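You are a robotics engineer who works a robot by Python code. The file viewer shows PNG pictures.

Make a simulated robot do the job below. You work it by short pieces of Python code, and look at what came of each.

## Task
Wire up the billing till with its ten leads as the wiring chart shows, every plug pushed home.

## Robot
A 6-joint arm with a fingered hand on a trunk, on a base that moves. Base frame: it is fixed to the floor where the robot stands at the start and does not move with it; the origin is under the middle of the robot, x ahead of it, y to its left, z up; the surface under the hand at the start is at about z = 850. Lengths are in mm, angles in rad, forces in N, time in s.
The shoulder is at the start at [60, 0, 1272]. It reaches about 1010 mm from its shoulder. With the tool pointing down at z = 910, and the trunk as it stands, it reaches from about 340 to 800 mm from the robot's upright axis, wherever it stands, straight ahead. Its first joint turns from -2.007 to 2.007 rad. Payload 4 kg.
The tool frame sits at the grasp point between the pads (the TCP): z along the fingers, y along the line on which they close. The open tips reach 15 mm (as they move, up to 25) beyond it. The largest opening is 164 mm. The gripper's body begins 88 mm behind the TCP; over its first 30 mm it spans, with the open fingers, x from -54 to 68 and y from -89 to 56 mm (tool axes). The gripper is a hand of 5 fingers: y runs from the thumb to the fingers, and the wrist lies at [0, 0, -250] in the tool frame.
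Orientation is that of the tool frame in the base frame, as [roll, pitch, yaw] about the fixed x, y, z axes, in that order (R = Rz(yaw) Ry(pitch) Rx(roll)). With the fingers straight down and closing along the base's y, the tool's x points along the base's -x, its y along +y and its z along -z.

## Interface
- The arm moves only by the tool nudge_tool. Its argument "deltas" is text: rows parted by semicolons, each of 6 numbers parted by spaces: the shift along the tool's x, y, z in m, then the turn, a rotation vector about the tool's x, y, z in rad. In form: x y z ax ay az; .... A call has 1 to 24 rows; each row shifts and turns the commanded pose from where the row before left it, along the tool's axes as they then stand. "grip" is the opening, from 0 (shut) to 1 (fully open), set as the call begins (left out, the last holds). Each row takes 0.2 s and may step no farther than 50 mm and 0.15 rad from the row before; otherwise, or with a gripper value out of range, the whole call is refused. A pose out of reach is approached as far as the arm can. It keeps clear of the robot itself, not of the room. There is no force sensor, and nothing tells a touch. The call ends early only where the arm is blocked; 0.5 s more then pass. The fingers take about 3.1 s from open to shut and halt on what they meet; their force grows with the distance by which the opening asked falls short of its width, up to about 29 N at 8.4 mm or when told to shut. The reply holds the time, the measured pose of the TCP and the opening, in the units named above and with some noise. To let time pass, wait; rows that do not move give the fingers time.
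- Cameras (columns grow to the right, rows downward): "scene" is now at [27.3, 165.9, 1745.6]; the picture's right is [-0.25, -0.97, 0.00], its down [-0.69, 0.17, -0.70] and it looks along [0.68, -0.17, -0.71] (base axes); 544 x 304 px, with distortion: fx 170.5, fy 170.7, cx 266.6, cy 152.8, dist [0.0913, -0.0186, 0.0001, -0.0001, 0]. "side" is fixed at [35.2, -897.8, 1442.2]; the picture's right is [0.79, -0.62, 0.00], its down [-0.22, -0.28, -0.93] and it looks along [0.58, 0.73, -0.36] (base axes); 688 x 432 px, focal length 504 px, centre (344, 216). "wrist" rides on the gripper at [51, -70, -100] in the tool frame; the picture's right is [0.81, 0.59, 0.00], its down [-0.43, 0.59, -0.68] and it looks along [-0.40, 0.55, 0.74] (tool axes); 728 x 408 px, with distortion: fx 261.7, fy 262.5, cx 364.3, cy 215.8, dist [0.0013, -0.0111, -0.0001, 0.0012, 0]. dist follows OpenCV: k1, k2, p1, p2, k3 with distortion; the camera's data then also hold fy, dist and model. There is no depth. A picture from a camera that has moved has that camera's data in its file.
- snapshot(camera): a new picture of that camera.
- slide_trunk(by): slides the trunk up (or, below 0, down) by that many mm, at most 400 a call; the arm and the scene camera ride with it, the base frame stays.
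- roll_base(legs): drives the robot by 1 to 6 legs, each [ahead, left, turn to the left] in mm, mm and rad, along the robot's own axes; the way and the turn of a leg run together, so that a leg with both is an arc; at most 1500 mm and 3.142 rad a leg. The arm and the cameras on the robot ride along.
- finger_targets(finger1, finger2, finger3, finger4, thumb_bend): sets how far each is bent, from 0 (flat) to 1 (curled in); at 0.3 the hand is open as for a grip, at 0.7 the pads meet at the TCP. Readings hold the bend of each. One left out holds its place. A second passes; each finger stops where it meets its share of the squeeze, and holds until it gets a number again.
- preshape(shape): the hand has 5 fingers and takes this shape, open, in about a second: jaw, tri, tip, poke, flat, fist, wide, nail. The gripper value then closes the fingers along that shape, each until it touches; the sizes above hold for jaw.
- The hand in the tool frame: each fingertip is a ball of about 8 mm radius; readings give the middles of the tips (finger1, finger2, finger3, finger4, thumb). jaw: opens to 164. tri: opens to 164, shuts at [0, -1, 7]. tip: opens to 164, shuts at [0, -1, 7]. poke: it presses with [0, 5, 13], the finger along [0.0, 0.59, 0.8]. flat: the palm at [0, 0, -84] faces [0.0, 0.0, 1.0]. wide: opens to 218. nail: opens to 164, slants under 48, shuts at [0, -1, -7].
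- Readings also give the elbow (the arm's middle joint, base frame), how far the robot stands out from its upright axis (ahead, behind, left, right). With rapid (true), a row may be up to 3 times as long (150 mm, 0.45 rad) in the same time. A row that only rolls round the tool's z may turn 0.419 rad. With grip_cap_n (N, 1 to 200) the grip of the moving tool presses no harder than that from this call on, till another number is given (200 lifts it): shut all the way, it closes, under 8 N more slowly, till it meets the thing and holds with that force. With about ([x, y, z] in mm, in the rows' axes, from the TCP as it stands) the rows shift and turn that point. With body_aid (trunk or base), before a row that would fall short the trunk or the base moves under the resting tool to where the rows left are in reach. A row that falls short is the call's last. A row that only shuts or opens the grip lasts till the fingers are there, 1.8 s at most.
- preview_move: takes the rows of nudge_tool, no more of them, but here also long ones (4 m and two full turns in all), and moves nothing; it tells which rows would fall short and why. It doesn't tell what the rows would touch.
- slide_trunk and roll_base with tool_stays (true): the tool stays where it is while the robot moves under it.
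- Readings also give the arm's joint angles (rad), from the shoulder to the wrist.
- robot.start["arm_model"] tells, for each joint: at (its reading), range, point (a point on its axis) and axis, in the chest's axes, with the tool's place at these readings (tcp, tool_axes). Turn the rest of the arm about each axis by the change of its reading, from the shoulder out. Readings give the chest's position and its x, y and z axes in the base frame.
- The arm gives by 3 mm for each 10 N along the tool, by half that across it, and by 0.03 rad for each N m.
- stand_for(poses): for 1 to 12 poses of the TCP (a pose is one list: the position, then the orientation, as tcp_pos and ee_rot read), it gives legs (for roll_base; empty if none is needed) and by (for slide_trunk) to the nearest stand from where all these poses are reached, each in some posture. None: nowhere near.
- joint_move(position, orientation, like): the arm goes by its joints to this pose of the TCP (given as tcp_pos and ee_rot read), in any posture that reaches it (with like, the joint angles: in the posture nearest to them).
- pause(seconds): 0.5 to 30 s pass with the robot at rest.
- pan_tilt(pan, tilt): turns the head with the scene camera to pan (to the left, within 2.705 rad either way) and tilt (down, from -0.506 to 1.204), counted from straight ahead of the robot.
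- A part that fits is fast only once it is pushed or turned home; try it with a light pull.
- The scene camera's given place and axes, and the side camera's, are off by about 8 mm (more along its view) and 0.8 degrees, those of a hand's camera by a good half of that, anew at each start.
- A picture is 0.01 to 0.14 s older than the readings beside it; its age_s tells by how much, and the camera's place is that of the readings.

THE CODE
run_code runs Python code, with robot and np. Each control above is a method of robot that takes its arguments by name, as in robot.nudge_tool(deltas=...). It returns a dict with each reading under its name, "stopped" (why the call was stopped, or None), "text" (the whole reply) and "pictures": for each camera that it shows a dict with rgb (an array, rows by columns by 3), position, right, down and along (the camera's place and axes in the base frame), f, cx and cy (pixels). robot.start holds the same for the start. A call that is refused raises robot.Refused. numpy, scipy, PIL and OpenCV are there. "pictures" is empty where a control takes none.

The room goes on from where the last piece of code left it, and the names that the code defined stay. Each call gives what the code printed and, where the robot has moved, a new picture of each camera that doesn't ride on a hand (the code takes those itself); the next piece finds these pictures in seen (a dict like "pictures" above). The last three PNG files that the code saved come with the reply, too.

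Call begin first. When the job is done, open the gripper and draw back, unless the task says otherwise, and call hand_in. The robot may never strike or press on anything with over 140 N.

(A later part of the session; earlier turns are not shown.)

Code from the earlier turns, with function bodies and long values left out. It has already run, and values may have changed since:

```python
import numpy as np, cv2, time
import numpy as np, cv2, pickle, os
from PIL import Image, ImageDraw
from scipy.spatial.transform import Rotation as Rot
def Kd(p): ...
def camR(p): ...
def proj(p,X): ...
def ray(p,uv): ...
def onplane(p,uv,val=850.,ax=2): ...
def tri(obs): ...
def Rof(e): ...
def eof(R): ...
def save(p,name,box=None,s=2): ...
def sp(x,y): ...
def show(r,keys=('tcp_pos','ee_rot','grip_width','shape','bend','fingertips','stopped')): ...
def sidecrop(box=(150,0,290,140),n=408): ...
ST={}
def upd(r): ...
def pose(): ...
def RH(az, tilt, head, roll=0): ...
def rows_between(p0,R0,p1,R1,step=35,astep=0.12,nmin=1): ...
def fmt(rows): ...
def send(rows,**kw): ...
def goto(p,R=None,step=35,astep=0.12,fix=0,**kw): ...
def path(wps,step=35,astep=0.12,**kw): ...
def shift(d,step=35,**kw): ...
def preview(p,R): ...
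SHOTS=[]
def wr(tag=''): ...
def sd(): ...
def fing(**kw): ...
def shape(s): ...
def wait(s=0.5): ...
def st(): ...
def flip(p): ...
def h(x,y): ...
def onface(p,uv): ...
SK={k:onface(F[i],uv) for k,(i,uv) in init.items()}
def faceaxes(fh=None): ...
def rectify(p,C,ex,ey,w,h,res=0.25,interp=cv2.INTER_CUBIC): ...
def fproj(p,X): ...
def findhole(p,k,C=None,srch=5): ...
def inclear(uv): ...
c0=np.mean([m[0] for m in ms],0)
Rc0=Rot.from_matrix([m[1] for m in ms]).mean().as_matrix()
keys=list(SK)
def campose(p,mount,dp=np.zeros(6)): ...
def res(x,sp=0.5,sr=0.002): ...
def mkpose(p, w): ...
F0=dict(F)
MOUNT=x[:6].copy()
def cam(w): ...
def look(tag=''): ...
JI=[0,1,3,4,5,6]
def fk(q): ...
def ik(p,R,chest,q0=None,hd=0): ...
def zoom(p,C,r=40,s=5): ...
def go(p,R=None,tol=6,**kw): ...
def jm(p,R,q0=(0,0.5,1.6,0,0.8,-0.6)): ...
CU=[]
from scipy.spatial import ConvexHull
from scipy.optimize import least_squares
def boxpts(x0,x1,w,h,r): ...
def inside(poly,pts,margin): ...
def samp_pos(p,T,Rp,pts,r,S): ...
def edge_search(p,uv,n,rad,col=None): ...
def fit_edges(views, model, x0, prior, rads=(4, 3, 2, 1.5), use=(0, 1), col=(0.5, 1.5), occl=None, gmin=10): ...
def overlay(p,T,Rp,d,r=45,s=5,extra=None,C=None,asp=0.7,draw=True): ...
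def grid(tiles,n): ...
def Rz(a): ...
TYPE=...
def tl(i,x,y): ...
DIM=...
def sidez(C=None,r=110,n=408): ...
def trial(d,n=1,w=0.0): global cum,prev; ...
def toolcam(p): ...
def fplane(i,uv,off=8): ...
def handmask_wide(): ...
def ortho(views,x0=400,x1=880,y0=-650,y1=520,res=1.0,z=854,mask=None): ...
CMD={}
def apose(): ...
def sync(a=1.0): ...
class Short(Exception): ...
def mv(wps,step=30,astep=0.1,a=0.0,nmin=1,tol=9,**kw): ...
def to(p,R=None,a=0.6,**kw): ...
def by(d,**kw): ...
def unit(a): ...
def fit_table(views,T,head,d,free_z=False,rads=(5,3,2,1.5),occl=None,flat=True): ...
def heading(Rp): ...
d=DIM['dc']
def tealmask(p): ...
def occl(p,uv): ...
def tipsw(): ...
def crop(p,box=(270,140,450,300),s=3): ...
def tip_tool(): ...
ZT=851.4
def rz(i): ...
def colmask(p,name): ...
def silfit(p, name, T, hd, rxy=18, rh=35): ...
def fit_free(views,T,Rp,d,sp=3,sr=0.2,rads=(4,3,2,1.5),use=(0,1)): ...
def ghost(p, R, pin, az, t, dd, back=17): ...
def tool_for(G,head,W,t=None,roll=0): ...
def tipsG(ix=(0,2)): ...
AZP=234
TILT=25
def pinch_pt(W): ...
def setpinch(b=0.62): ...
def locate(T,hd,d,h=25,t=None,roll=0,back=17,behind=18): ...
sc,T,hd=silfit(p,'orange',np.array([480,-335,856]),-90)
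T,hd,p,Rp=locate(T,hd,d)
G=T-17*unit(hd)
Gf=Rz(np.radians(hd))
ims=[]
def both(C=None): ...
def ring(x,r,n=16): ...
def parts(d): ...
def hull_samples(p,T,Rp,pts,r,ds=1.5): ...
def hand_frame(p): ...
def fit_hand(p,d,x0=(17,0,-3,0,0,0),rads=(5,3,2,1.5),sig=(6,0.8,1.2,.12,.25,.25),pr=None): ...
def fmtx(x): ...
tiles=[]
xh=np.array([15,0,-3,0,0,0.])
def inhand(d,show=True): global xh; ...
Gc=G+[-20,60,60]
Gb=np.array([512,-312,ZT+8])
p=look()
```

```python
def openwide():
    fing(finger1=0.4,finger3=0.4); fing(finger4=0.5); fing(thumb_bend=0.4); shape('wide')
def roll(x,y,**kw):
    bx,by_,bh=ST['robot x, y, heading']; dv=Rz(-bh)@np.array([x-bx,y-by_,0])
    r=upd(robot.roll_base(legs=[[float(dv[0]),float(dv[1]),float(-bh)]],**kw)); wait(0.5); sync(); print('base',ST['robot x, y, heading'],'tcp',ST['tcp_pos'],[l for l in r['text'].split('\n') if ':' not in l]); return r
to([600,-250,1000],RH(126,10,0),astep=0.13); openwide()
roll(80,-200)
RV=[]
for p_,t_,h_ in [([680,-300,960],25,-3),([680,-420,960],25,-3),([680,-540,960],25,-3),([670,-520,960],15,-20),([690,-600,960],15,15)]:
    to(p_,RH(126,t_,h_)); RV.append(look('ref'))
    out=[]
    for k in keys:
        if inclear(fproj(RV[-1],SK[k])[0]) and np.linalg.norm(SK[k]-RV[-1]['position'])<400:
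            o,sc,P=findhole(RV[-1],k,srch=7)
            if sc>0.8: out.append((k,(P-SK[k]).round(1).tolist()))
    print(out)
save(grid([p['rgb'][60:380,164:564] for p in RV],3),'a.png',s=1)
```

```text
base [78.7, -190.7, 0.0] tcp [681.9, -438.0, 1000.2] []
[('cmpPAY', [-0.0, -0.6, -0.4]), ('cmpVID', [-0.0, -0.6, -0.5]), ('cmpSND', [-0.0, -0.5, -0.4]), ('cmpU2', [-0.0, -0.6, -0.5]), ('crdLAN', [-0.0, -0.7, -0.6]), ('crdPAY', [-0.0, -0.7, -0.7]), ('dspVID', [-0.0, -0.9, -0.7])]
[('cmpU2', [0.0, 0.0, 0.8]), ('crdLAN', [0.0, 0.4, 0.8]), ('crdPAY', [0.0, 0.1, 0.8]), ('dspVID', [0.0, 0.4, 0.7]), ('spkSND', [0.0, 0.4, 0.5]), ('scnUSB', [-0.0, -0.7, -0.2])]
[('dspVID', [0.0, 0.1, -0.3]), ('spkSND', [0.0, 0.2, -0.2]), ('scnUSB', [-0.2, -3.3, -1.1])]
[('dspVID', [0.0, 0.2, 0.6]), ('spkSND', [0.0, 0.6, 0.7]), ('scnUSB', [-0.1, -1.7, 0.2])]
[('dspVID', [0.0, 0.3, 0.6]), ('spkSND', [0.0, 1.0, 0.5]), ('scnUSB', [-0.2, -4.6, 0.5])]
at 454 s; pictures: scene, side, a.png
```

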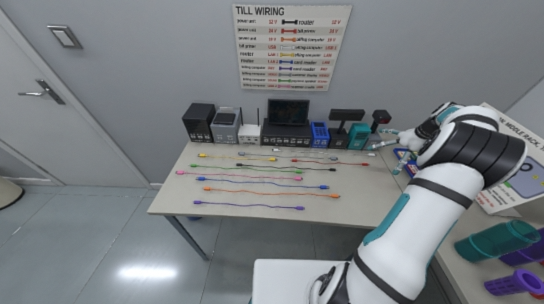

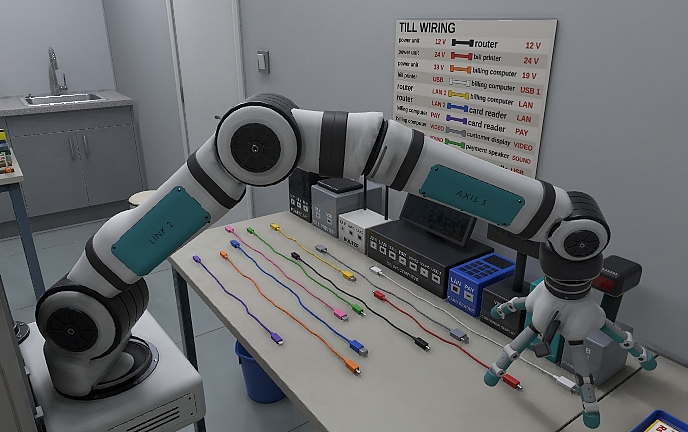

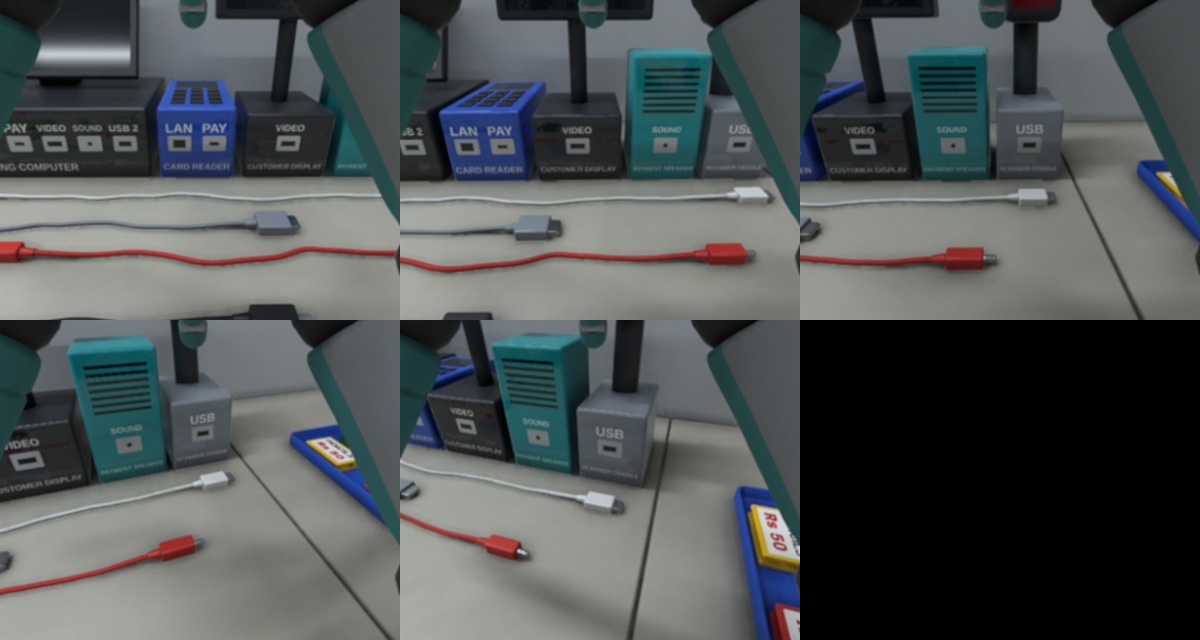

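```python
SK['scnUSB']=np.array([813.8,-583.5,895.7])
F={i:mkpose(flip(SHOTS[i]),0.5) for i in list(F0)+[p['id'] for p in RV+CU]}; ids=list(F); OBS=[]
for i,p in F.items():
    pc=cam(SHOTS[i])
    for k in keys:
        uv=fproj(pc,SK[k])[0]
        if (SK[k]-pc['position'])@pc['along']>100 and inclear(uv) and np.linalg.norm(SK[k]-pc['position'])<450:
            o,sc,P=findhole(pc,k,srch=3)
            if sc>0.85: OBS.append((i,k,o,sc))
ids=sorted(set(o[0] for o in OBS))
x0=np.r_[MOUNT,np.ravel([SK[k] for k in keys]),np.zeros(6*len(ids))]
def res2(x):
    P=x[6:66].reshape(20,3); co=np.polyfit(P[:,1],P[:,0],1)
    return np.r_[res(x,0.4,0.001),(P[:,2]-P[:,2].mean())/0.1,(P[:,0]-np.polyval(co,P[:,1]))/0.3]
s=least_squares(res2,x0,x_scale='jac',loss='soft_l1',max_nfev=15); x=s.x; print(len(OBS),x[:6],res2(x)[:2*len(OBS)].std()*.2)
MOUNT=x[:6].copy()
for k,v in zip(keys,x[6:66].reshape(20,3)): SK[k]=v.copy()
P=np.array([SK[k] for k in keys]); co=np.polyfit(P[:,1],P[:,0],1); FH=-np.arctan(co[0]); print(np.degrees(FH),co); print({k:v.round(1).tolist() for k,v in SK.items()})
pickle.dump((MOUNT,c0,Rc0,SK,FH),open('cal.pkl','wb'))
FV=[campose(F[i],MOUNT,dp) for i,dp in zip(ids,x[66:].reshape(-1,6))]
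n_,l_,u_=faceaxes(); O0=np.array([co[1],0,0]); RES=0.5
ys=np.arange(470,-640,-RES); zs=np.arange(1030,845,-RES); Y,Zz=np.meshgrid(ys,zs); Pw=(O0+Y[...,None]*l_+Zz[...,None]*u_).reshape(-1,3)
best=np.zeros(Y.shape); FACE=np.zeros(Y.shape+(3,),np.uint8); mk=handmask_wide(); mk[:135,330:385]=0
for p in FV:
    D=Pw-p['position']; uv=fproj(p,Pw).astype(np.float32); nd=np.linalg.norm(D,axis=1); uv[D@p['along']<0.5*nd]=-100; uv=uv.reshape(Y.shape+(2,))
    sc=((D@n_)**2/nd**3).reshape(Y.shape)*cv2.remap(mk,uv[...,0],uv[...,1],cv2.INTER_NEAREST); w=sc>best
    FACE[w]=cv2.remap(p['rgb'],uv[...,0],uv[...,1],cv2.INTER_CUBIC)[w]; best[w]=sc[w]
im=FACE.copy()
for z in range(860,1030,20): cv2.putText(im,str(z),(0,int((1030-z)/RES)+4),0,0.4,(255,0,0)); cv2.putText(im,str(z),(1110,int((1030-z)/RES)+4),0,0.4,(255,0,0))
for y in range(-600,470,50): cv2.putText(im,'|%d'%y,(int((470-y)/RES)-2,366),0,0.4,(255,0,0))
save(np.vstack([im[:,:1110],im[:,1110:]]),'a.png',s=1.3)
```

```text
184 [-6.504  2.337 -0.359 -0.001  0.003  0.005] 0.03999005941208388
-2.6602352821336357 [  0.046 840.216]
{'pwr12': [859.7, 418.9, 895.6], 'pwr24': [857.8, 379.0, 895.6], 'pwr19': [855.9, 339.2, 895.6], 'prn24': [852.6, 266.4, 895.6], 'prnUSB': [849.9, 206.4, 895.5], 'rtr12': [846.6, 137.6, 895.6], 'rtrL1': [844.7, 97.7, 895.5], 'rtrL2': [842.9, 57.7, 895.6], 'cmp19': [840.1, -1.2, 895.6], 'cmpLAN': [838.3, -39.1, 895.6], 'cmpU1': [836.6, -77.1, 895.5], 'cmpPAY': [834.8, -115.0, 895.6], 'cmpVID': [833.1, -153.0, 895.5], 'cmpSND': [831.3, -190.9, 895.5], 'cmpU2': [829.6, -228.9, 895.5], 'crdLAN': [826.9, -287.8, 895.5], 'crdPAY': [825.1, -325.8, 895.6], 'dspVID': [821.4, -406.8, 895.5], 'spkSND': [816.9, -501.9, 895.6], 'scnUSB': [813.1, -583.0, 895.6]}
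at 454 s; pictures: a.png
```

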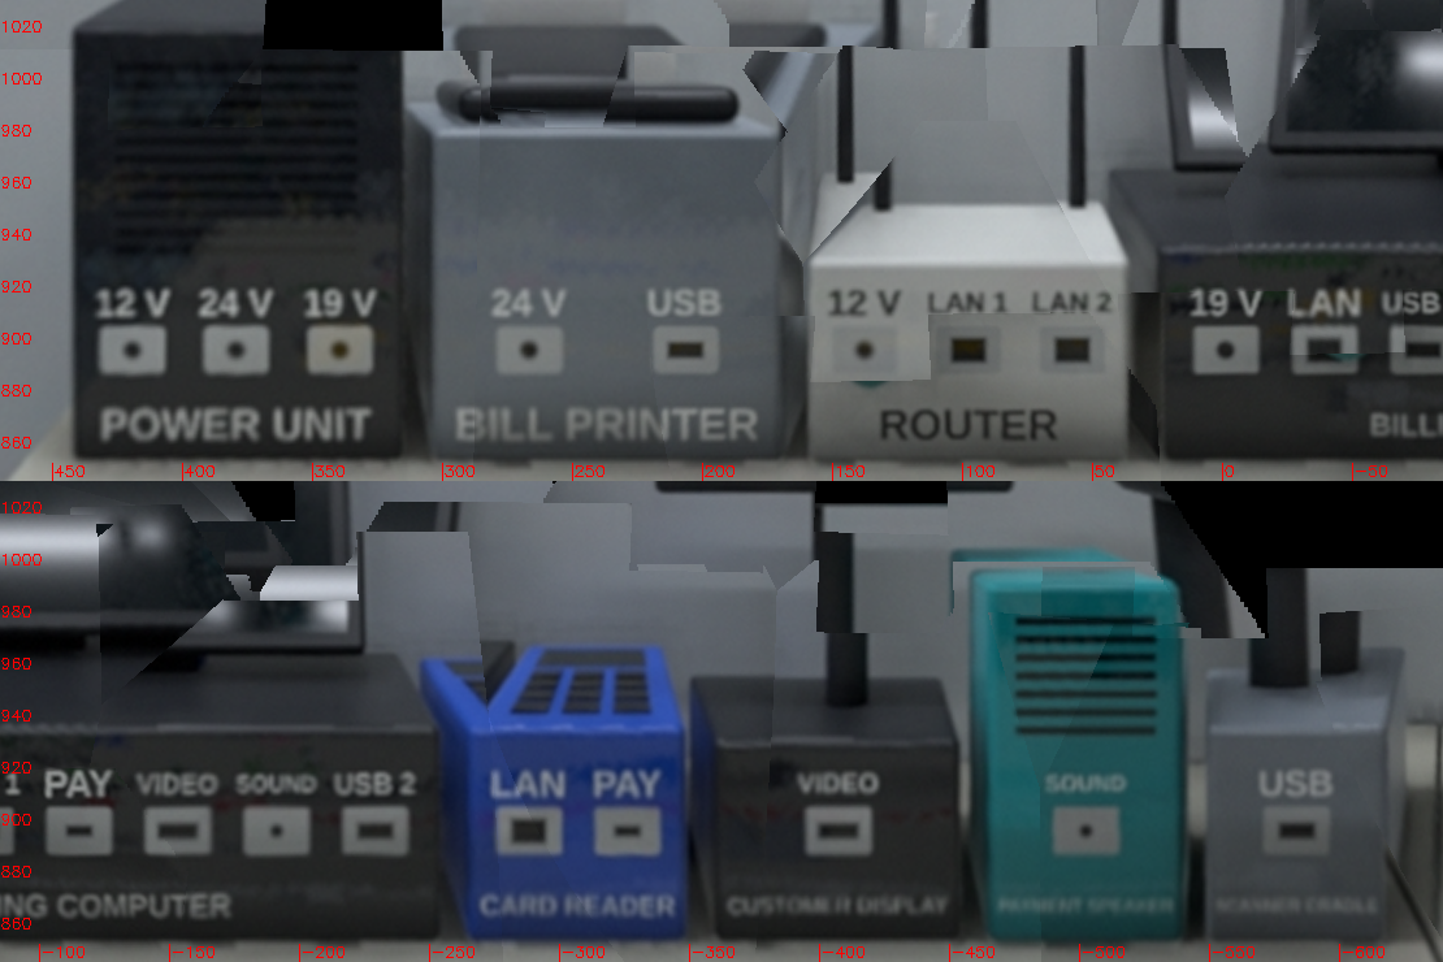

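```python
T,Rp,inf=fit_table([cam(SHOTS[p['id']]) for p in RV[2:]],np.array([780,-598,856]),-92.7,DIM['usb']); print(T,heading(Rp),inf['n'],inf['rms'])
fing(finger3=0.28); wait(.5); st()
def hook_pose(P,head=-2.7,t=0):
    R=RH(126,t,head); return np.array(P,float)-R@tip_tool()[2],R
Ph=T-17*unit(heading(Rp))+np.array([8.5+10,0,0]); Ph[2]=ZT+9.3; print(Ph)
to(*hook_pose(Ph+[-25,0,90])); to(*hook_pose(Ph+[-3,0,25]),step=15); p=look(); print(tipsw()[2])
save(np.hstack([p['rgb'][60:380,164:564],sidez(Ph,r=60,n=320)]),'a.png',s=1.5)
```

```text
[ 773.249 -595.364  856.322] -122.37480159193547 64 0.43951981250488026
tcp [692.6, -601.1, 959.4] [2.924, 0.148, 2.441] bend [0.02, 0.02, 0.28, 0.0, 0.0] q [0.723, 0.702, 0.0, 1.236, 0.25, 1.072, -1.71] base [78.7, -190.7, 0.0] t 455.3
  tips [[111.1, -36.5, -11.0], [68.7, 95.1, -11.3], [-54.3, 75.2, 4.4], [-112.0, -36.1, -10.5], [-0.1, -116.6, -12.7]]
[ 800.852 -581.006  860.7  ]
[ 797.362 -579.663  884.899]
at 458 s; pictures: scene, side, a.png
```

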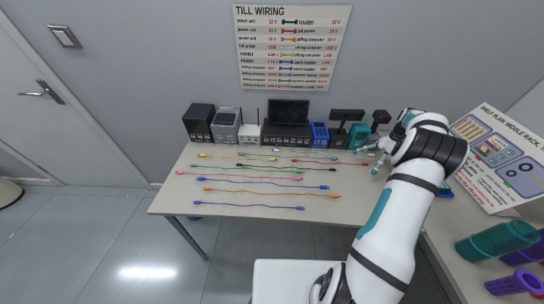

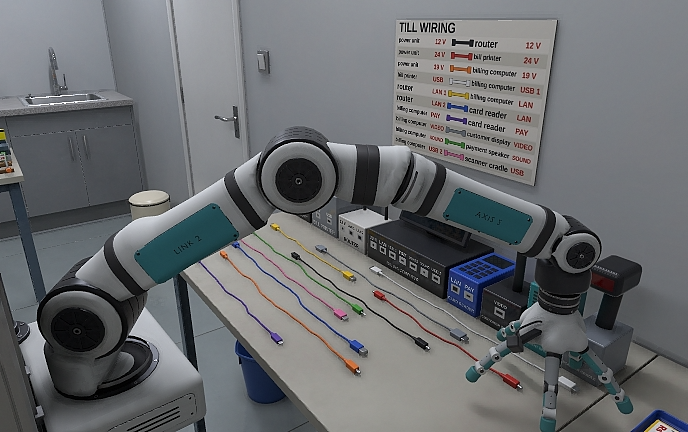

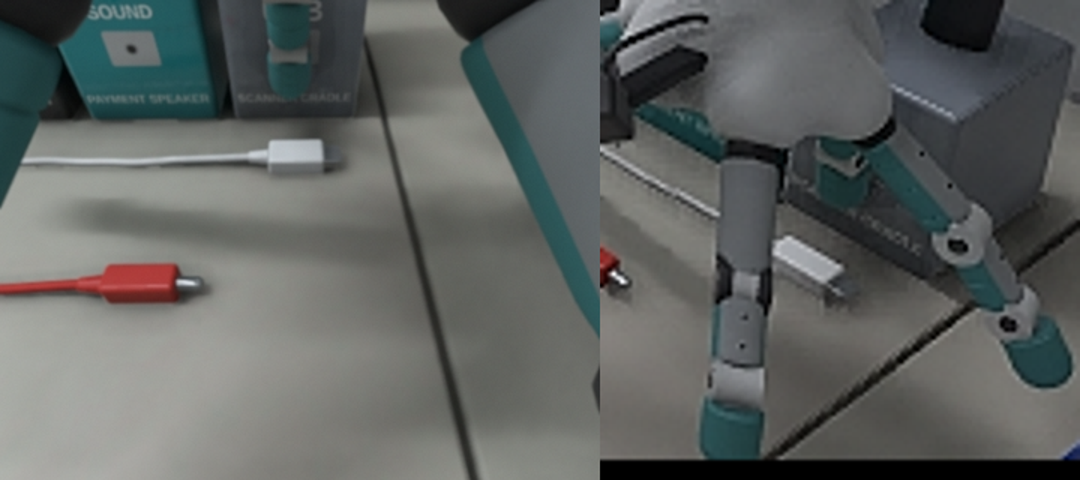

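```python
print('tray',onplane(RV[4],[(499,230),(515,375)],870).round(0), tipsw().round(0))
COL=[(0.5,1.5)]
_fe=fit_edges
def fit_edges(*a,**k):
    k.setdefault('col',COL[0]); return _fe(*a,**k)
def setlead(name):
    global d,LEAD
    LEAD=name; d=DIM[TYPE[name]]; COL[0]=(1,1.5) if name in('white','grey','black') else (0.5,1.5)
setlead('white')
T0=onplane(p,[(164+325/1.5,60+155/1.5)],856.4)[0]; print(T0)
T,Rp,inf=fit_table([p],T0,-92.7,d,rads=(2,1.5)); print(T,heading(Rp),inf['n'],inf['rms']); save(overlay(p,T,Rp,d),'b.png',s=1)
```

```text
tray [[ 810. -708.  870.]
 [ 680. -695.  870.]] [[ 613. -503.  901.]
 [ 747. -466.  901.]
 [ 797. -580.  885.]
 [ 736. -689.  899.]
 [ 607. -640.  902.]]
[ 774.553 -595.708  856.4  ]
[ 773.62  -595.538  856.488] -91.03868818025649 49 0.2230017634730906
at 458 s; pictures: b.png
```

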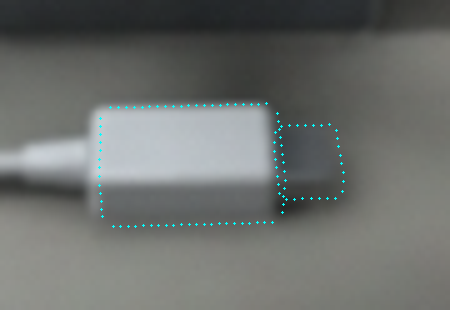

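```python
Ph=np.array([794.5,-579,ZT+9.5])
to(*hook_pose(Ph+[0,0,25],-22),step=10); print(tipsw().round(0))
to(*hook_pose(Ph,-22),step=8,a=0); print(tipsw()[2].round(1))
by([-42,0,0],step=6); print(tipsw()[2].round(1))
by([6,0,0]); by([0,0,40]); p=look()
save(np.hstack([p['rgb'][60:380,164:564],sidez(Ph,r=60,n=320)]),'a.png',s=1.5)
```

```text
[[ 646. -445.  902.]
 [ 784. -453.  902.]
 [ 795. -578.  887.]
 [ 702. -661.  902.]
 [ 596. -573.  904.]]
[ 794.3 -579.1  860.8]
[ 753.4 -579.1  860.4]
at 464 s; pictures: scene, side, a.png
```

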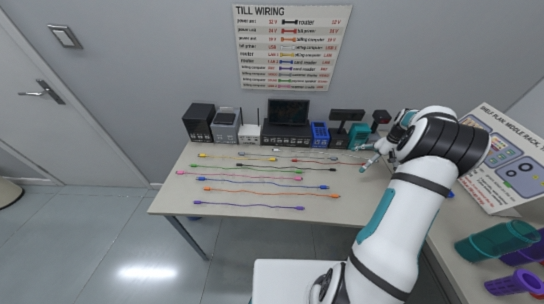

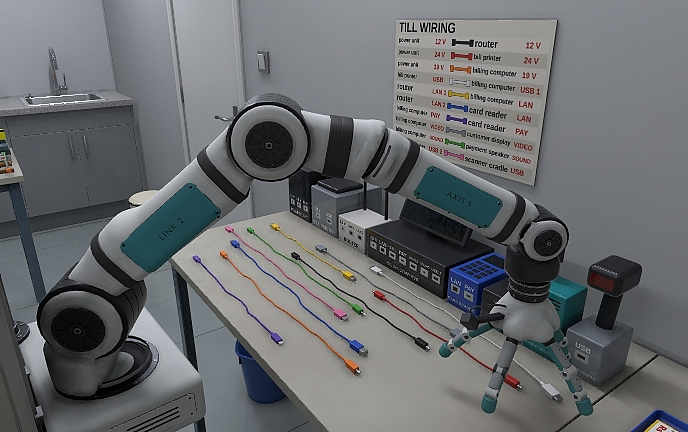

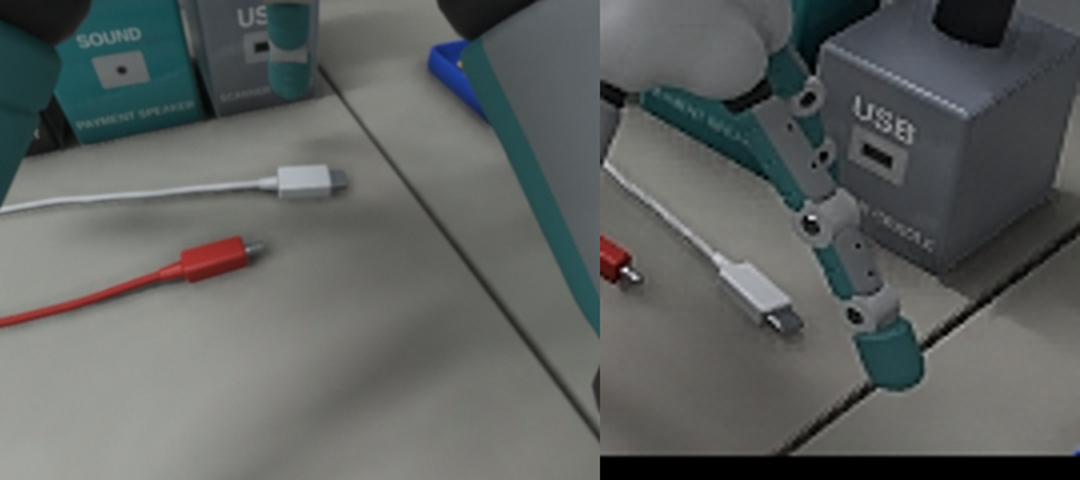

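```python
by([-30,0,50]); to(*hook_pose([770,-300,960])); Ph=np.array([817,-84,ZT+9.0])
to(*hook_pose(Ph+[-20,0,70])); to(*hook_pose(Ph+[0,0,25]),step=12); print(tipsw()[2].round(1))
to(*hook_pose(Ph),step=8,a=0); print(tipsw()[2].round(1))
by([-30,0,0],step=6); p1=look(); by([-25,2,0],step=6); print(tipsw()[2].round(1)); p2=look()
by([5,0,0]); by([0,0,40]); p=look()
save(np.hstack([q['rgb'][60:330,214:514] for q in(p1,p2,p)]),'a.png',s=1.5)
```

```text
[815.5 -84.  885. ]
[816.2 -84.7 861.8]
[760.3 -82.2 858.6]
at 477 s; pictures: scene, side, a.png
```

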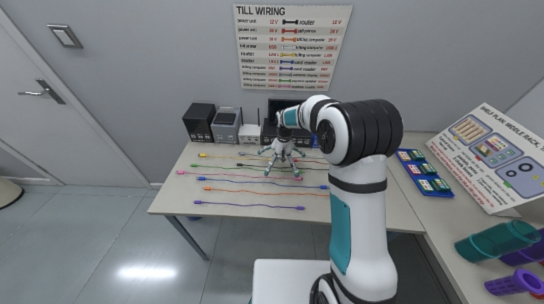

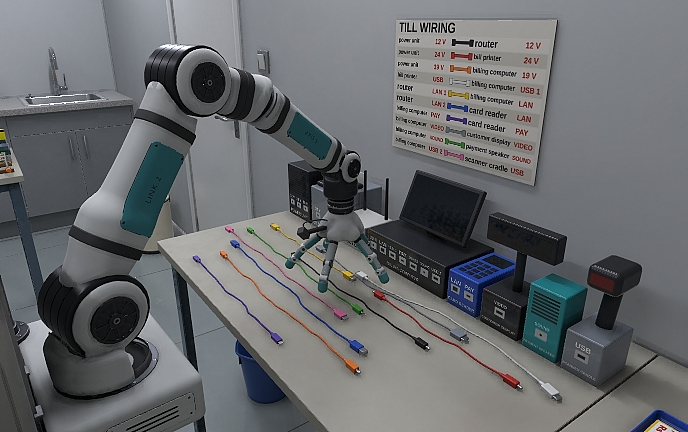

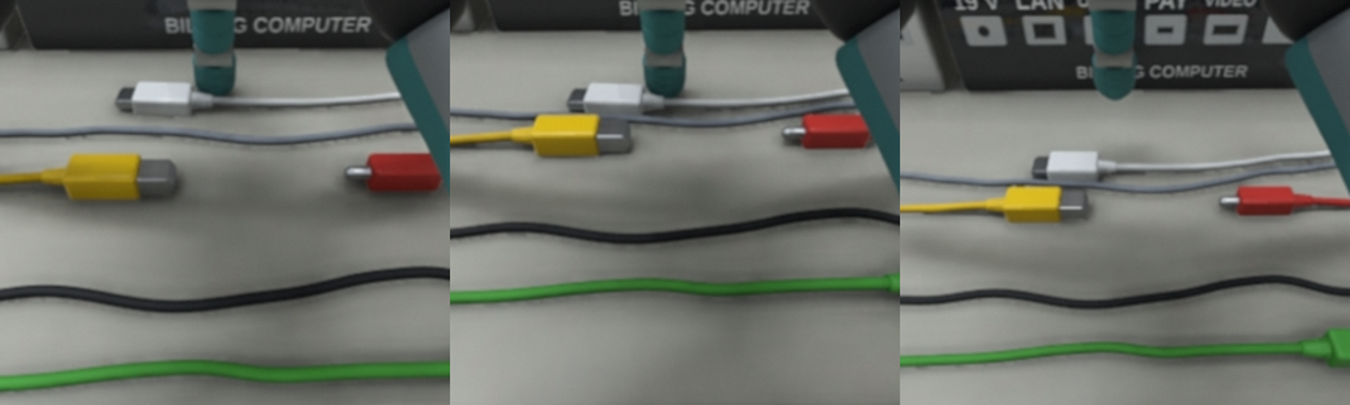

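```python
print(onplane(p,[(214+(1048-900)/1.5,60+166/1.5),(214+(1010-900)/1.5,60+184/1.5),(214+(1060-900)/1.5,60+203/1.5)],855))
Ph=np.array([762,-18,ZT+8.5])
to(*hook_pose(Ph+[0,0,30])); to(*hook_pose(Ph),step=8,a=0); print(tipsw()[2].round(1))
by([-38,0,0],step=6); by([5,0,0]); by([0,-30,45]); p=look()
save(p,'a.png',box=(164,60,564,380),s=2)
```

```text
[[757.853 -42.017 855.   ]
 [744.733 -22.541 855.   ]
 [729.408 -50.337 855.   ]]
[759.7 -17.9 860.5]
at 482 s; pictures: scene, side, a.png
```

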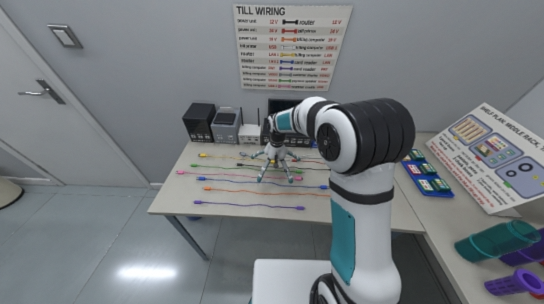

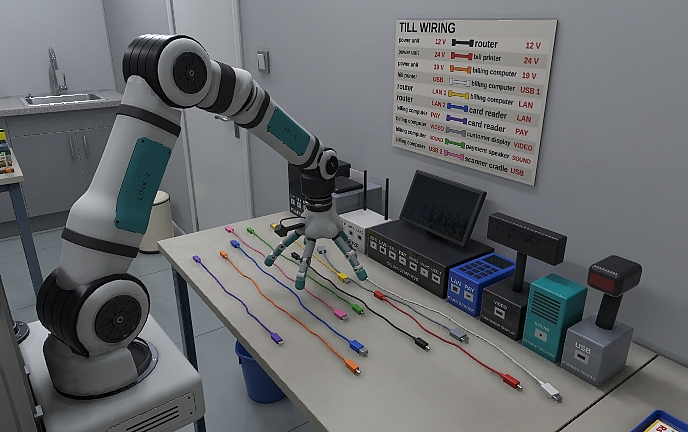

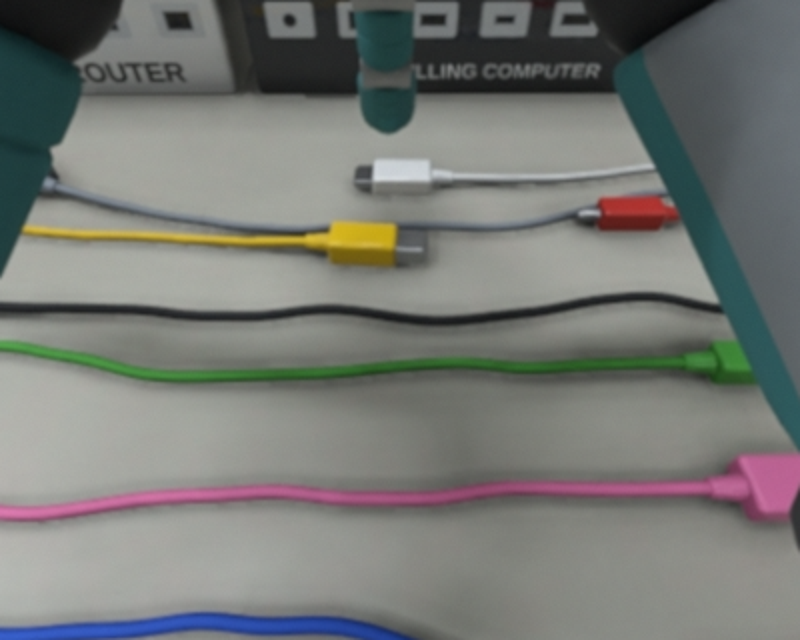

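```python
lib5 = r'''
_R00=fk(np.zeros(6))[1]; _a=_R00.T@np.array([0,1,0.]); _ph=np.arctan2(_a[1],_a[0])-np.pi/2
def aik(p,R,chest,br=1):
    w=p-250*R[:,2]-chest-[58.85,-1.45,0.4]; q1=-np.arctan2(w[1],w[0]); rho=np.hypot(w[0],w[1]); D=np.hypot(rho,w[2])
    c=(D*D-354.9**2-406.2**2)/(2*354.9*406.2)
    if abs(c)>1: return None
    el=np.arccos(c); q2=np.arctan2(rho,w[2])-np.arctan2(406.2*np.sin(el),354.9+406.2*np.cos(el))-0.1089; q4=el+0.206
    c1,s1,c2,s2=np.cos(-q1),np.sin(-q1),np.cos(q2+q4),np.sin(q2+q4)
    R0=np.array([[c1,-s1,0],[s1,c1,0],[0,0,1]])@np.array([[c2,0,s2],[0,1,0],[-s2,0,c2]])@_R00
    cp,sp=np.cos(_ph),np.sin(_ph); P=np.array([[cp,-sp,0],[sp,cp,0],[0,0,1]]); M=P.T@R0.T@R@P
    q6=np.arccos(np.clip(M[2,2],-1,1)); q5=np.arctan2(M[1,2],M[0,2]); q7=np.arctan2(M[2,1],-M[2,0])
    if br==1 and q7>1.2: q7-=2*np.pi
    if br==2 and q7<-1.2: q7+=2*np.pi
    return np.array([q1,q2,q4,q5,q6,q7])
def margin(q):
    if q is None: return -9
    return min(1.9-abs(q[0]),q[1]+0.25,2.5-q[2],(q[2]-0.55)*.6,(1.5-abs(q[3]))*.5,1.40-q[4],(q[4]-0.22)*1.2,3.0-abs(q[5]))
def base_ok(x,y):
    edge=380+0.046*y
    if y<-255 or x<-150: return False
    if x>edge-235 and y<720: return False
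    if np.hypot(x-455,y-465)<365 or np.hypot(x-385,y+590)<365: return False
    return x<=220
def stance(poses,br,cap=0.28,fixz=None):
    bx,by_,_=ST['robot x, y, heading']; cz=ST['chest position'][2]; best=(-99,)
    for x in [bx]+list(range(-100,221,40)):
        for y in [by_]+list(range(-250,1001,50)):
            if not base_ok(x,y) and not (x==bx and y==by_): continue
            for z in ([cz,1000,1065,1130,1200,1280] if fixz is None else [fixz]):
                m=9
                for p,R in poses:
                    m=min(m,margin(aik(p,R,np.array([x+2.5,y+1.5,z]),br)))
                    if m<-.2: break
                s=min(m,cap)-1e-4*np.hypot(x-bx,y-by_)-(0.02+1e-4*abs(z-cz) if z!=cz else 0)-(0.03 if (x,y)!=(bx,by_) else 0)
                if s>best[0]: best=(s,round(m,2),x,y,z)
    return best[1:]
def sock_pose(k,dist,W,nl,dy=0,dz=0):
    n_,l_,u_=faceaxes(); G=SK[k]-n_*(dist+nl+17)+l_*dy+u_*(3+dz); return tool_for(G,np.degrees(FH),W)
'''
open('lib5.py','w').write(lib5); exec(lib5)
print(aik(*pose(),np.array(ST['chest position']),0),ST['joint angles'])
setlead('white'); T,Rp,inf=fit_table([p],onplane(p,[(164+373/2,60+176/2)],856.4)[0],88,d,rads=(2,1.5)); hd=heading(Rp); print(T,hd)
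G=T-17*unit(hd); G[2]=ZT+8
pk=[tool_for(G,hd,17),tool_for(G+[0,-18,70],hd,17)]
ins=[sock_pose('prnUSB',-9,17,9),sock_pose('prnUSB',40,17,9,dz=20)]
t0=time.time(); print(stance(pk,2),stance(ins,2),stance(pk+ins,2),time.time()-t0)
for k in keys:
    ins=[sock_pose(k,-9,17,9),sock_pose(k,40,17,9,dz=20)]; print(k,stance(ins,1,fixz=1065),stance(ins,2))
```

```text
[-0.285  0.398  1.824  0.003  0.918 -0.302] [-0.276, 0.394, 0.0, 1.827, 0.003, 0.916, -0.307]
[755.202 -42.448 856.355] 86.56665294883818
(np.float64(0.32), 78.7, -190.7, 1065.6) (np.float64(0.26), 220, 750, 1065.6) (np.float64(-0.2), 60, 200, 1065.6) 0.20278573036193848
pwr12 (np.float64(0.32), 140, 0, 1065) (np.float64(0.28), 220, 850, 1130)
pwr24 (np.float64(0.31), 140, -50, 1065) (np.float64(0.29), 220, 800, 1130)
pwr19 (np.float64(0.29), 140, -100, 1065) (np.float64(0.29), 220, 750, 1130)
prn24 (np.float64(0.34), 100, -100, 1065) (np.float64(0.31), 220, 750, 1130)
prnUSB (np.float64(0.28), 100, -190.7, 1065) (np.float64(0.26), 220, 750, 1065.6)
rtr12 (np.float64(0.36), 78.7, -190.7, 1065) (np.float64(0.14), 140, 650, 1130)
rtrL1 (np.float64(0.43), 78.7, -190.7, 1065) (np.float64(0.12), 100, 550, 1280)
rtrL2 (np.float64(0.49), 78.7, -190.7, 1065) (np.float64(0.1), 100, 350, 1280)
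cmp19 (np.float64(0.44), 78.7, -190.7, 1065) (np.float64(0.14), 100, 350, 1280)
cmpLAN (np.float64(0.4), 78.7, -190.7, 1065) (np.float64(0.14), 140, 250, 1200)
cmpU1 (np.float64(0.36), 78.7, -190.7, 1065) (np.float64(0.17), 140, 250, 1200)
cmpPAY (np.float64(0.33), 78.7, -190.7, 1065) (np.float64(0.2), 140, 250, 1200)
cmpVID (np.float64(0.31), 78.7, -190.7, 1065) (np.float64(0.25), 140, 250, 1280)
cmpSND (np.float64(0.3), 78.7, -190.7, 1065) (np.float64(0.3), 140, 250, 1280)
cmpU2 (np.float64(0.3), 78.7, -190.7, 1065) (np.float64(0.3), 140, 200, 1280)
crdLAN (np.float64(0.27), 78.7, -190.7, 1065) (np.float64(0.32), 140, 150, 1280)
crdPAY (np.float64(0.3), 78.7, -250, 1065) (np.float64(0.29), 140, 100, 1280)
dspVID (np.float64(0.2), -20, -250, 1065) (np.float64(0.32), 140, 50, 1280)
spkSND (np.float64(0.07), -60, -250, 1065) (np.float64(0.34), 140, -50, 1280)
scnUSB (np.float64(-0.1), -20, -250, 1065) (np.float64(0.27), 140, -100, 1200)
at 482 s; pictures: none, as the robot has not moved
```

```python
def chest(): return np.array(ST['chest position'])
def curbr():
    return 2 if ST['joint angles'][6]>0 else 1
def turn_to(p,R,br,step=40):
    # move in joint-interpolated small steps (keeps the wanted winding of the last joint)
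    q0=np.array(ST['joint angles'])[JI]; q1=aik(p,R,chest(),br); assert q1 is not None and margin(q1)>-0.02,(q1,margin(q1))
    n=int(max(1,np.ceil(abs(q1-q0).max()/0.35))); wps=[]; pa=CMD['p']
    for s in (np.arange(n)+1)/n:
        Rr=fk(q0+(q1-q0)*s)[1]; wps.append((pa+(p-pa)*s,Rr if s<1 else R))
    return mv(wps,step=step,astep=0.14,a=0.7)
to([600,-100,1010],RH(126,10,0)); roll(80,130); setpinch(0.61); st()
print([margin(aik(*pp,chest(),2)) for pp in pk])
turn_to(*tool_for(G+[-30,-18,130],hd,17),2); st()
to(*tool_for(G+[0,-18,60],hd,17)); 
T,hd,p,Rp=locate(T,hd,d); save(np.hstack([overlay(p,T,Rp,d),sidez(r=70,n=310)]),'b.png',s=1); st()
```

```text
base [76.8, 123.4, 0.005] tcp [598.9, 212.2, 1010.7] []
tcp [598.9, 212.2, 1010.7] [3.001, 0.1, 2.191] bend [0.61, 0.75, 0.61, 0.86, 1.0] q [-0.201, 0.035, 0.0, 2.035, -0.04, 0.901, -0.403] base [76.8, 123.4, 0.005] t 495.3
  tips [[25.8, -8.3, 7.1], [15.9, 21.5, -31.6], [-16.7, 21.3, 6.1], [13.5, 4.1, -20.2], [0.3, 28.3, -41.2]]
[np.float64(0.13101676228429215), np.float64(-0.005977107493137623)]
Traceback (most recent call last):
  File "code48", line 14, in <module>
    turn_to(*tool_for(G+[-30,-18,130],hd,17),2); st()
    ~~~~~~~^^^^^^^^^^^^^^^^^^^^^^^^^^^^^^^^^^^^
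  File "code48", line 7, in turn_to
    q0=np.array(ST['joint angles'])[JI]; q1=aik(p,R,chest(),br); assert q1 is not None and margin(q1)>-0.02,(q1,margin(q1))
                                                                        ^^^^^^^^^^^^^^^^^^^^^^^^^^^^^^^^^^^
AssertionError: (array([0.485, 0.706, 1.173, 0.398, 1.463, 1.69 ]), np.float64(-0.06266832744526041))
at 495 s; pictures: scene, side
```

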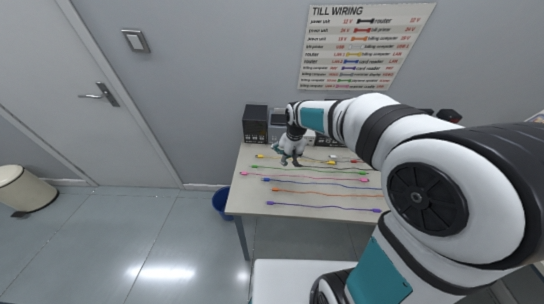

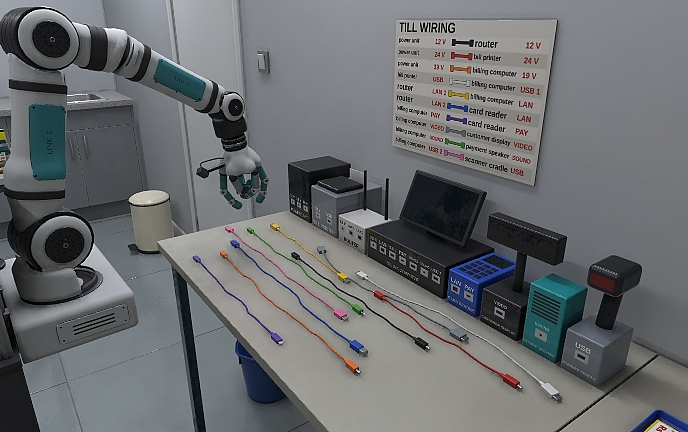

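```python
def trunk(z):
    r=upd(robot.slide_trunk(by=float(z-chest()[2]),tool_stays=True)); wait(.5); sync(); print('chest',chest(),[l for l in r['text'].split('\n') if ':' not in l])
trunk(1150)
print([margin(aik(*pp,chest(),2)) for pp in pk])
turn_to(*tool_for(G+[-40,-18,110],hd,17),2); st()
to(*tool_for(G+[0,-18,60],hd,17)); 
T,hd,p,Rp=locate(T,hd,d); save(np.hstack([overlay(p,T,Rp,d),sidez(r=70,n=310)]),'b.png',s=1); st()
```

```text
chest [  79.8  126.  1149.8] []
[np.float64(0.24031768081565996), np.float64(0.12398445338223807)]
tcp [713.7, -78.6, 977.7] [-2.781, 0.255, -0.641] bend [0.61, 0.75, 0.61, 0.86, 1.0] q [0.497, 0.782, 0.0, 1.307, 0.412, 1.276, 1.595] base [76.8, 123.4, 0.005] t 503.1
  tips [[25.8, -8.3, 7.1], [15.9, 21.5, -31.6], [-16.7, 21.3, 6.1], [13.5, 4.4, -19.5], [-0.2, 28.0, -40.7]]
fit [756.6 -43.9 856.4] 86.8 72 0.24
tcp [754.7, -77.4, 892.5] [-2.779, 0.251, -0.639] bend [0.61, 0.75, 0.61, 0.86, 1.0] q [0.471, 1.007, 0.0, 1.131, 0.429, 1.216, 1.592] base [76.8, 123.4, 0.005] t 505.7
  tips [[25.8, -8.3, 7.1], [15.9, 21.5, -31.6], [-16.7, 21.3, 6.1], [13.5, 4.4, -19.5], [-0.2, 28.0, -40.7]]
at 506 s; pictures: scene, side, b.png
```

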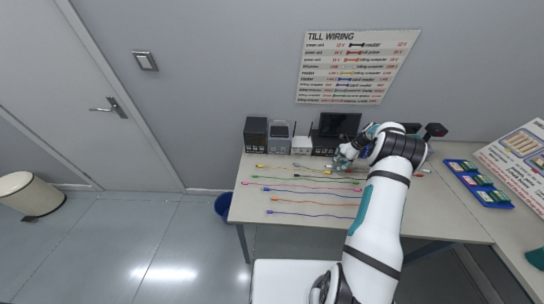

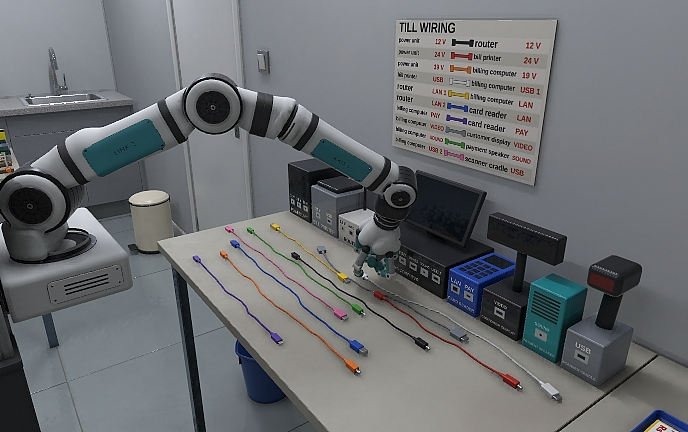

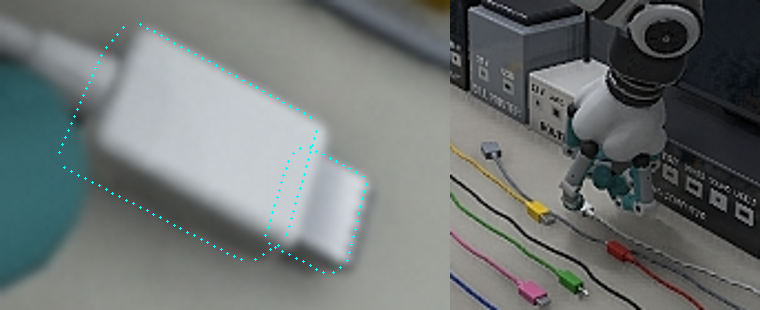

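```python
lib6 = r'''
def crease_samples(p,T,Rp,pts,r,ds=1.5):
    c=(p['position']-T)@Rp; lo,hi=pts.min(0),pts.max(0); out=[]
    vis=[(1 if c[i]>hi[i]+r+8 else (-1 if c[i]<lo[i]-r-8 else 0)) for i in range(3)]
    for i,j in ((0,1),(0,2),(1,2)):
        if vis[i] and vis[j]:
            k=3-i-j; a=[np.where(np.all(np.isclose(pts[:,[i,j,k]],[hi[i] if vis[i]>0 else lo[i],hi[j] if vis[j]>0 else lo[j],e]),1))[0][0] for e in (lo[k],hi[k])]
            o=np.zeros(3); o[i]=vis[i]*.707; o[j]=vis[j]*.707
            uv=fproj(p,T+pts[a]@Rp.T); e=uv[1]-uv[0]; ln=np.linalg.norm(e)
            if ln<4: continue
            n=np.array([e[1],-e[0]])/ln; m=int(ln/ds)
            uo=fproj(p,T+(pts[a]+o*0.1)@Rp.T); k_=((uo-uv)@n).mean()*10*np.linalg.norm(T-p['position'])/p['f']
            for t in (np.arange(m)+.5)/m: out.append((a[0],a[1],t,n[0],n[1],k_))
    return np.array(out).reshape(-1,6)
def samp_pos(p,T,Rp,pts,r,S):
    a=S[:,0].astype(int); b=S[:,1].astype(int); t=S[:,2:3]
    X=T+(pts[a]*(1-t)+pts[b]*t)@Rp.T; k=S[:,5] if S.shape[1]>5 else 1
    return fproj(p,X)+S[:,3:5]*(k*r*p['f']/((X-p['position'])@p['along']))[:,None]
def fit_edges(views,model,x0,prior,rads=(4,3,2,1.5),use=(0,1),col=None,occl=None,gmin=9,crease=0.6):
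    col=COL[0] if col is None else col; x=np.array(x0,float)
    for rad in rads:
        M=[]
        for p in views:
            T,Rp,d=model(x,p); ps=parts(d); hs=[hull_samples(p,T,Rp,*q) for q in ps]
            for k in use:
                S=hs[k][0].reshape(-1,5); S=np.c_[S,np.ones(len(S))]; cr=np.zeros(len(S),bool)
                if crease and k==0:
                    S2=crease_samples(p,T,Rp,*ps[k]); S=np.r_[S,S2]; cr=np.r_[cr,np.ones(len(S2),bool)]
                if not len(S): continue
                uv=samp_pos(p,T,Rp,*ps[k],S); keep=np.ones(len(S),bool)
                if k==1: keep&=~inside(hs[0][1],uv,3.5)
                else: keep&=~inside(hs[2][1],uv,1.5)
                if occl is not None: keep&=~occl(p,uv)
                keep&=(uv[:,0]>5)&(uv[:,0]<722)&(uv[:,1]>5)&(uv[:,1]<402)
                for c_ in (False,True):
                    kk=keep&(cr==c_)
                    if not kk.any(): continue
                    m,g=edge_search(p,uv[kk],S[kk,3:5],rad,col if (k==0 and not c_) else (1,1)); ok=g>gmin
                    if ok.any(): M.append((p,k,S[kk][ok],m[ok],np.clip(g[ok]/40,0.3,1)*(crease if c_ else (1 if k==0 else 0.8))))
        if not M: return x,dict(n=0,rms=9,M=M,sd=None,cov=None)
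        def f(x):
            r=[]
            for p,k,S,m,w in M:
                T,Rp,d=model(x,p); q=parts(d)[k]; r.append(((samp_pos(p,T,Rp,*q,S)-m)*S[:,3:5]).sum(1)*w/0.6)
            r=np.concatenate(r); r=np.sign(r)*np.sqrt(np.log1p((r/1.0)**2))*1.0
            return np.r_[r,prior(x)]
        s=least_squares(f,x,x_scale='jac',max_nfev=15); x=s.x
    n=sum(len(m[2]) for m in M)
    try: cov=np.linalg.inv(s.jac.T@s.jac)
    except Exception: cov=None
    return x,dict(n=n,rms=float(np.sqrt((s.fun[:n]**2).mean())*.6),M=M,cov=cov)
def overlay(p,T,Rp,d,r=45,s=5,extra=None,C=None,asp=0.7,draw=True):
    c=fproj(p,T+Rp@np.array([-8,0,0]) if C is None else C)[0]; x0,y0=int(c[0]-r),int(c[1]-r*asp)
    im=np.array(Image.fromarray(p['rgb']).crop((x0,y0,x0+2*r,y0+int(2*r*asp))).resize((2*r*s,int(2*r*asp)*s),Image.BICUBIC))
    tf=lambda uv:((uv-[x0,y0]+.5)*s-.5)
    if draw:
        ps=parts(d); hb=hull_samples(p,T,Rp,*ps[0])[1]
        for k,(pts,rr) in enumerate(ps[:2]):
            for S in [hull_samples(p,T,Rp,pts,rr,2)[0]]+([crease_samples(p,T,Rp,pts,rr,3)] if k==0 else []):
                if len(S):
                    uv=samp_pos(p,T,Rp,pts,rr,S)
                    if k==1: uv=uv[~inside(hb,uv,2)]
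                    for u in tf(uv): cv2.circle(im,(int(u[0]),int(u[1])),1,(0,255,255),-1)
    if extra is not None:
        for u in tf(fproj(p,extra)): cv2.circle(im,(int(u[0]),int(u[1])),1,(255,0,0),-1)
    return im
def tipframe(p):
    Rg=p['R']@RH(AZP,TILT,0).T; tw=p['tcp']+p['tips']@p['R'].T; O=(tw[0]+tw[2])/2; v=(tw[2]-tw[0])@Rg
    return O,Rg,np.arctan2(v[2],v[1]),np.arctan2(-v[0],v[1]),np.linalg.norm(v)
def fit_hand(p,d,x0,rads=(4,3,2,1.5),zpr=None):
    O,Rg,ro,ya,gap=tipframe(p); x0=np.array(x0,float); pr=np.array([17,0,-(8.6-d['H']/2) if zpr is None else zpr,ro,0,ya]); sig=np.array([6,0.6,0.8,.08,.2,.07])
    def model(x,p_):
        Rp=Rg@Rot.from_euler('xyz',x[3:]).as_matrix(); return O+Rp@x[:3],Rp,d
    x,inf=fit_edges([p],model,x0,lambda x:(x-pr)/sig,rads=rads,occl=occl)
    return x,model(x,p)[:2],inf
def fit_hand_multi(p,d):
    O,Rg,ro,ya,gap=tipframe(p); best=None
    for a in (13,16,19):
        for pit in (-.2,0,.2):
            x,tr,inf=fit_hand(p,d,[a,0,-(8.6-d['H']/2),ro,pit,ya],rads=(3,2,1.5))
            sc=sum((w*np.exp(-(((samp_pos(p,*tr,*parts(d)[k],S)-m)*S[:,3:5]).sum(1)/.6)**2)).sum() for _,k,S,m,w in inf['M'])
            if best is None or sc>best[0]: best=(sc,x,tr,inf)
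    return best[1:]
def bend_for_gap(gap): return 0.7-((gap/2+8)/0.951-8.3)/212
def pick(T,hd,d,back=17,over=1.2,close=None,gap=None,lift=True):
    global G,Gf
    G=T-back*unit(hd); G[2]=ZT+8; Gf=Rz(np.radians(hd)); W=d['W']
    b=bend_for_gap(W+11 if gap is None else gap); fing(finger1=b,finger3=b)
    to(*tool_for(G+[0,0,15],hd,W),a=0.5,step=15); to(*tool_for(G+[0,0,4],hd,W),a=0.5,step=6); e=np.mean(tipsG(),0)
    to(*tool_for(G+[0,0,-over]+Gf@[0,-0.5*e[1],0],hd,W),a=0,nmin=2); print('down',tipsG())
    c=0.73-(W-12)/2/0.951/212 if close is None else close
    fing(finger1=c,finger3=c); print('shut',ST['bend'],tipsG())
    if lift:
        by([0,0,7],step=1.5); wait(.5); print('up',tipsG()); by([0,0,25],step=6); print('up',ST['bend'],tipsG(),rz(0),rz(2))
'''
open('lib6.py','w').write(lib6); exec(lib6)
T,Rp,inf=fit_table([p],T,hd,d,occl=occl,rads=(3,2,1.5)); hd=heading(Rp); print(T,hd,inf['n'],inf['rms']); tiles=[overlay(p,T,Rp,d,r=35)]
pick(T,hd,d)
p=look(); xh,(Tp,Rp),inf=fit_hand_multi(p,d); print(fmtx(xh),inf['n'],inf['rms'],tipframe(p)[2:]); tiles.append(overlay(p,Tp,Rp,d,r=35))
save(np.hstack(tiles+[sidez(Tp,r=30,n=245)]),'a.png',s=1.3)
```

```text
[756.68  -42.737 856.308] 86.6409432673228 114 0.29580921257220066
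down [[0.7, -22.3, -0.2], [-0.5, 20.1, 1.1]]
shut [0.64, 0.75, 0.65, 0.86, 1.0] [[2.1, -18.4, 0.3], [1.2, 16.0, 0.6]]
up [[1.5, -19.3, 3.1], [1.8, 14.6, 3.2]]
up [0.63, 0.75, 0.65, 0.86, 1.0] [[0.7, -20.8, 27.6], [1.7, 12.0, 28.7]] (20.5, 0.3, 9.4) (14.3, -0.9, 8.8)
[16.5 -0.2 -3.9 -2.7 -7.6 -2.8] 31 0.17028772298376824 (np.float64(0.033621774798672496), np.float64(-0.028815840596104102), np.float64(32.81600219405158))
at 513 s; pictures: scene, side, a.png
```

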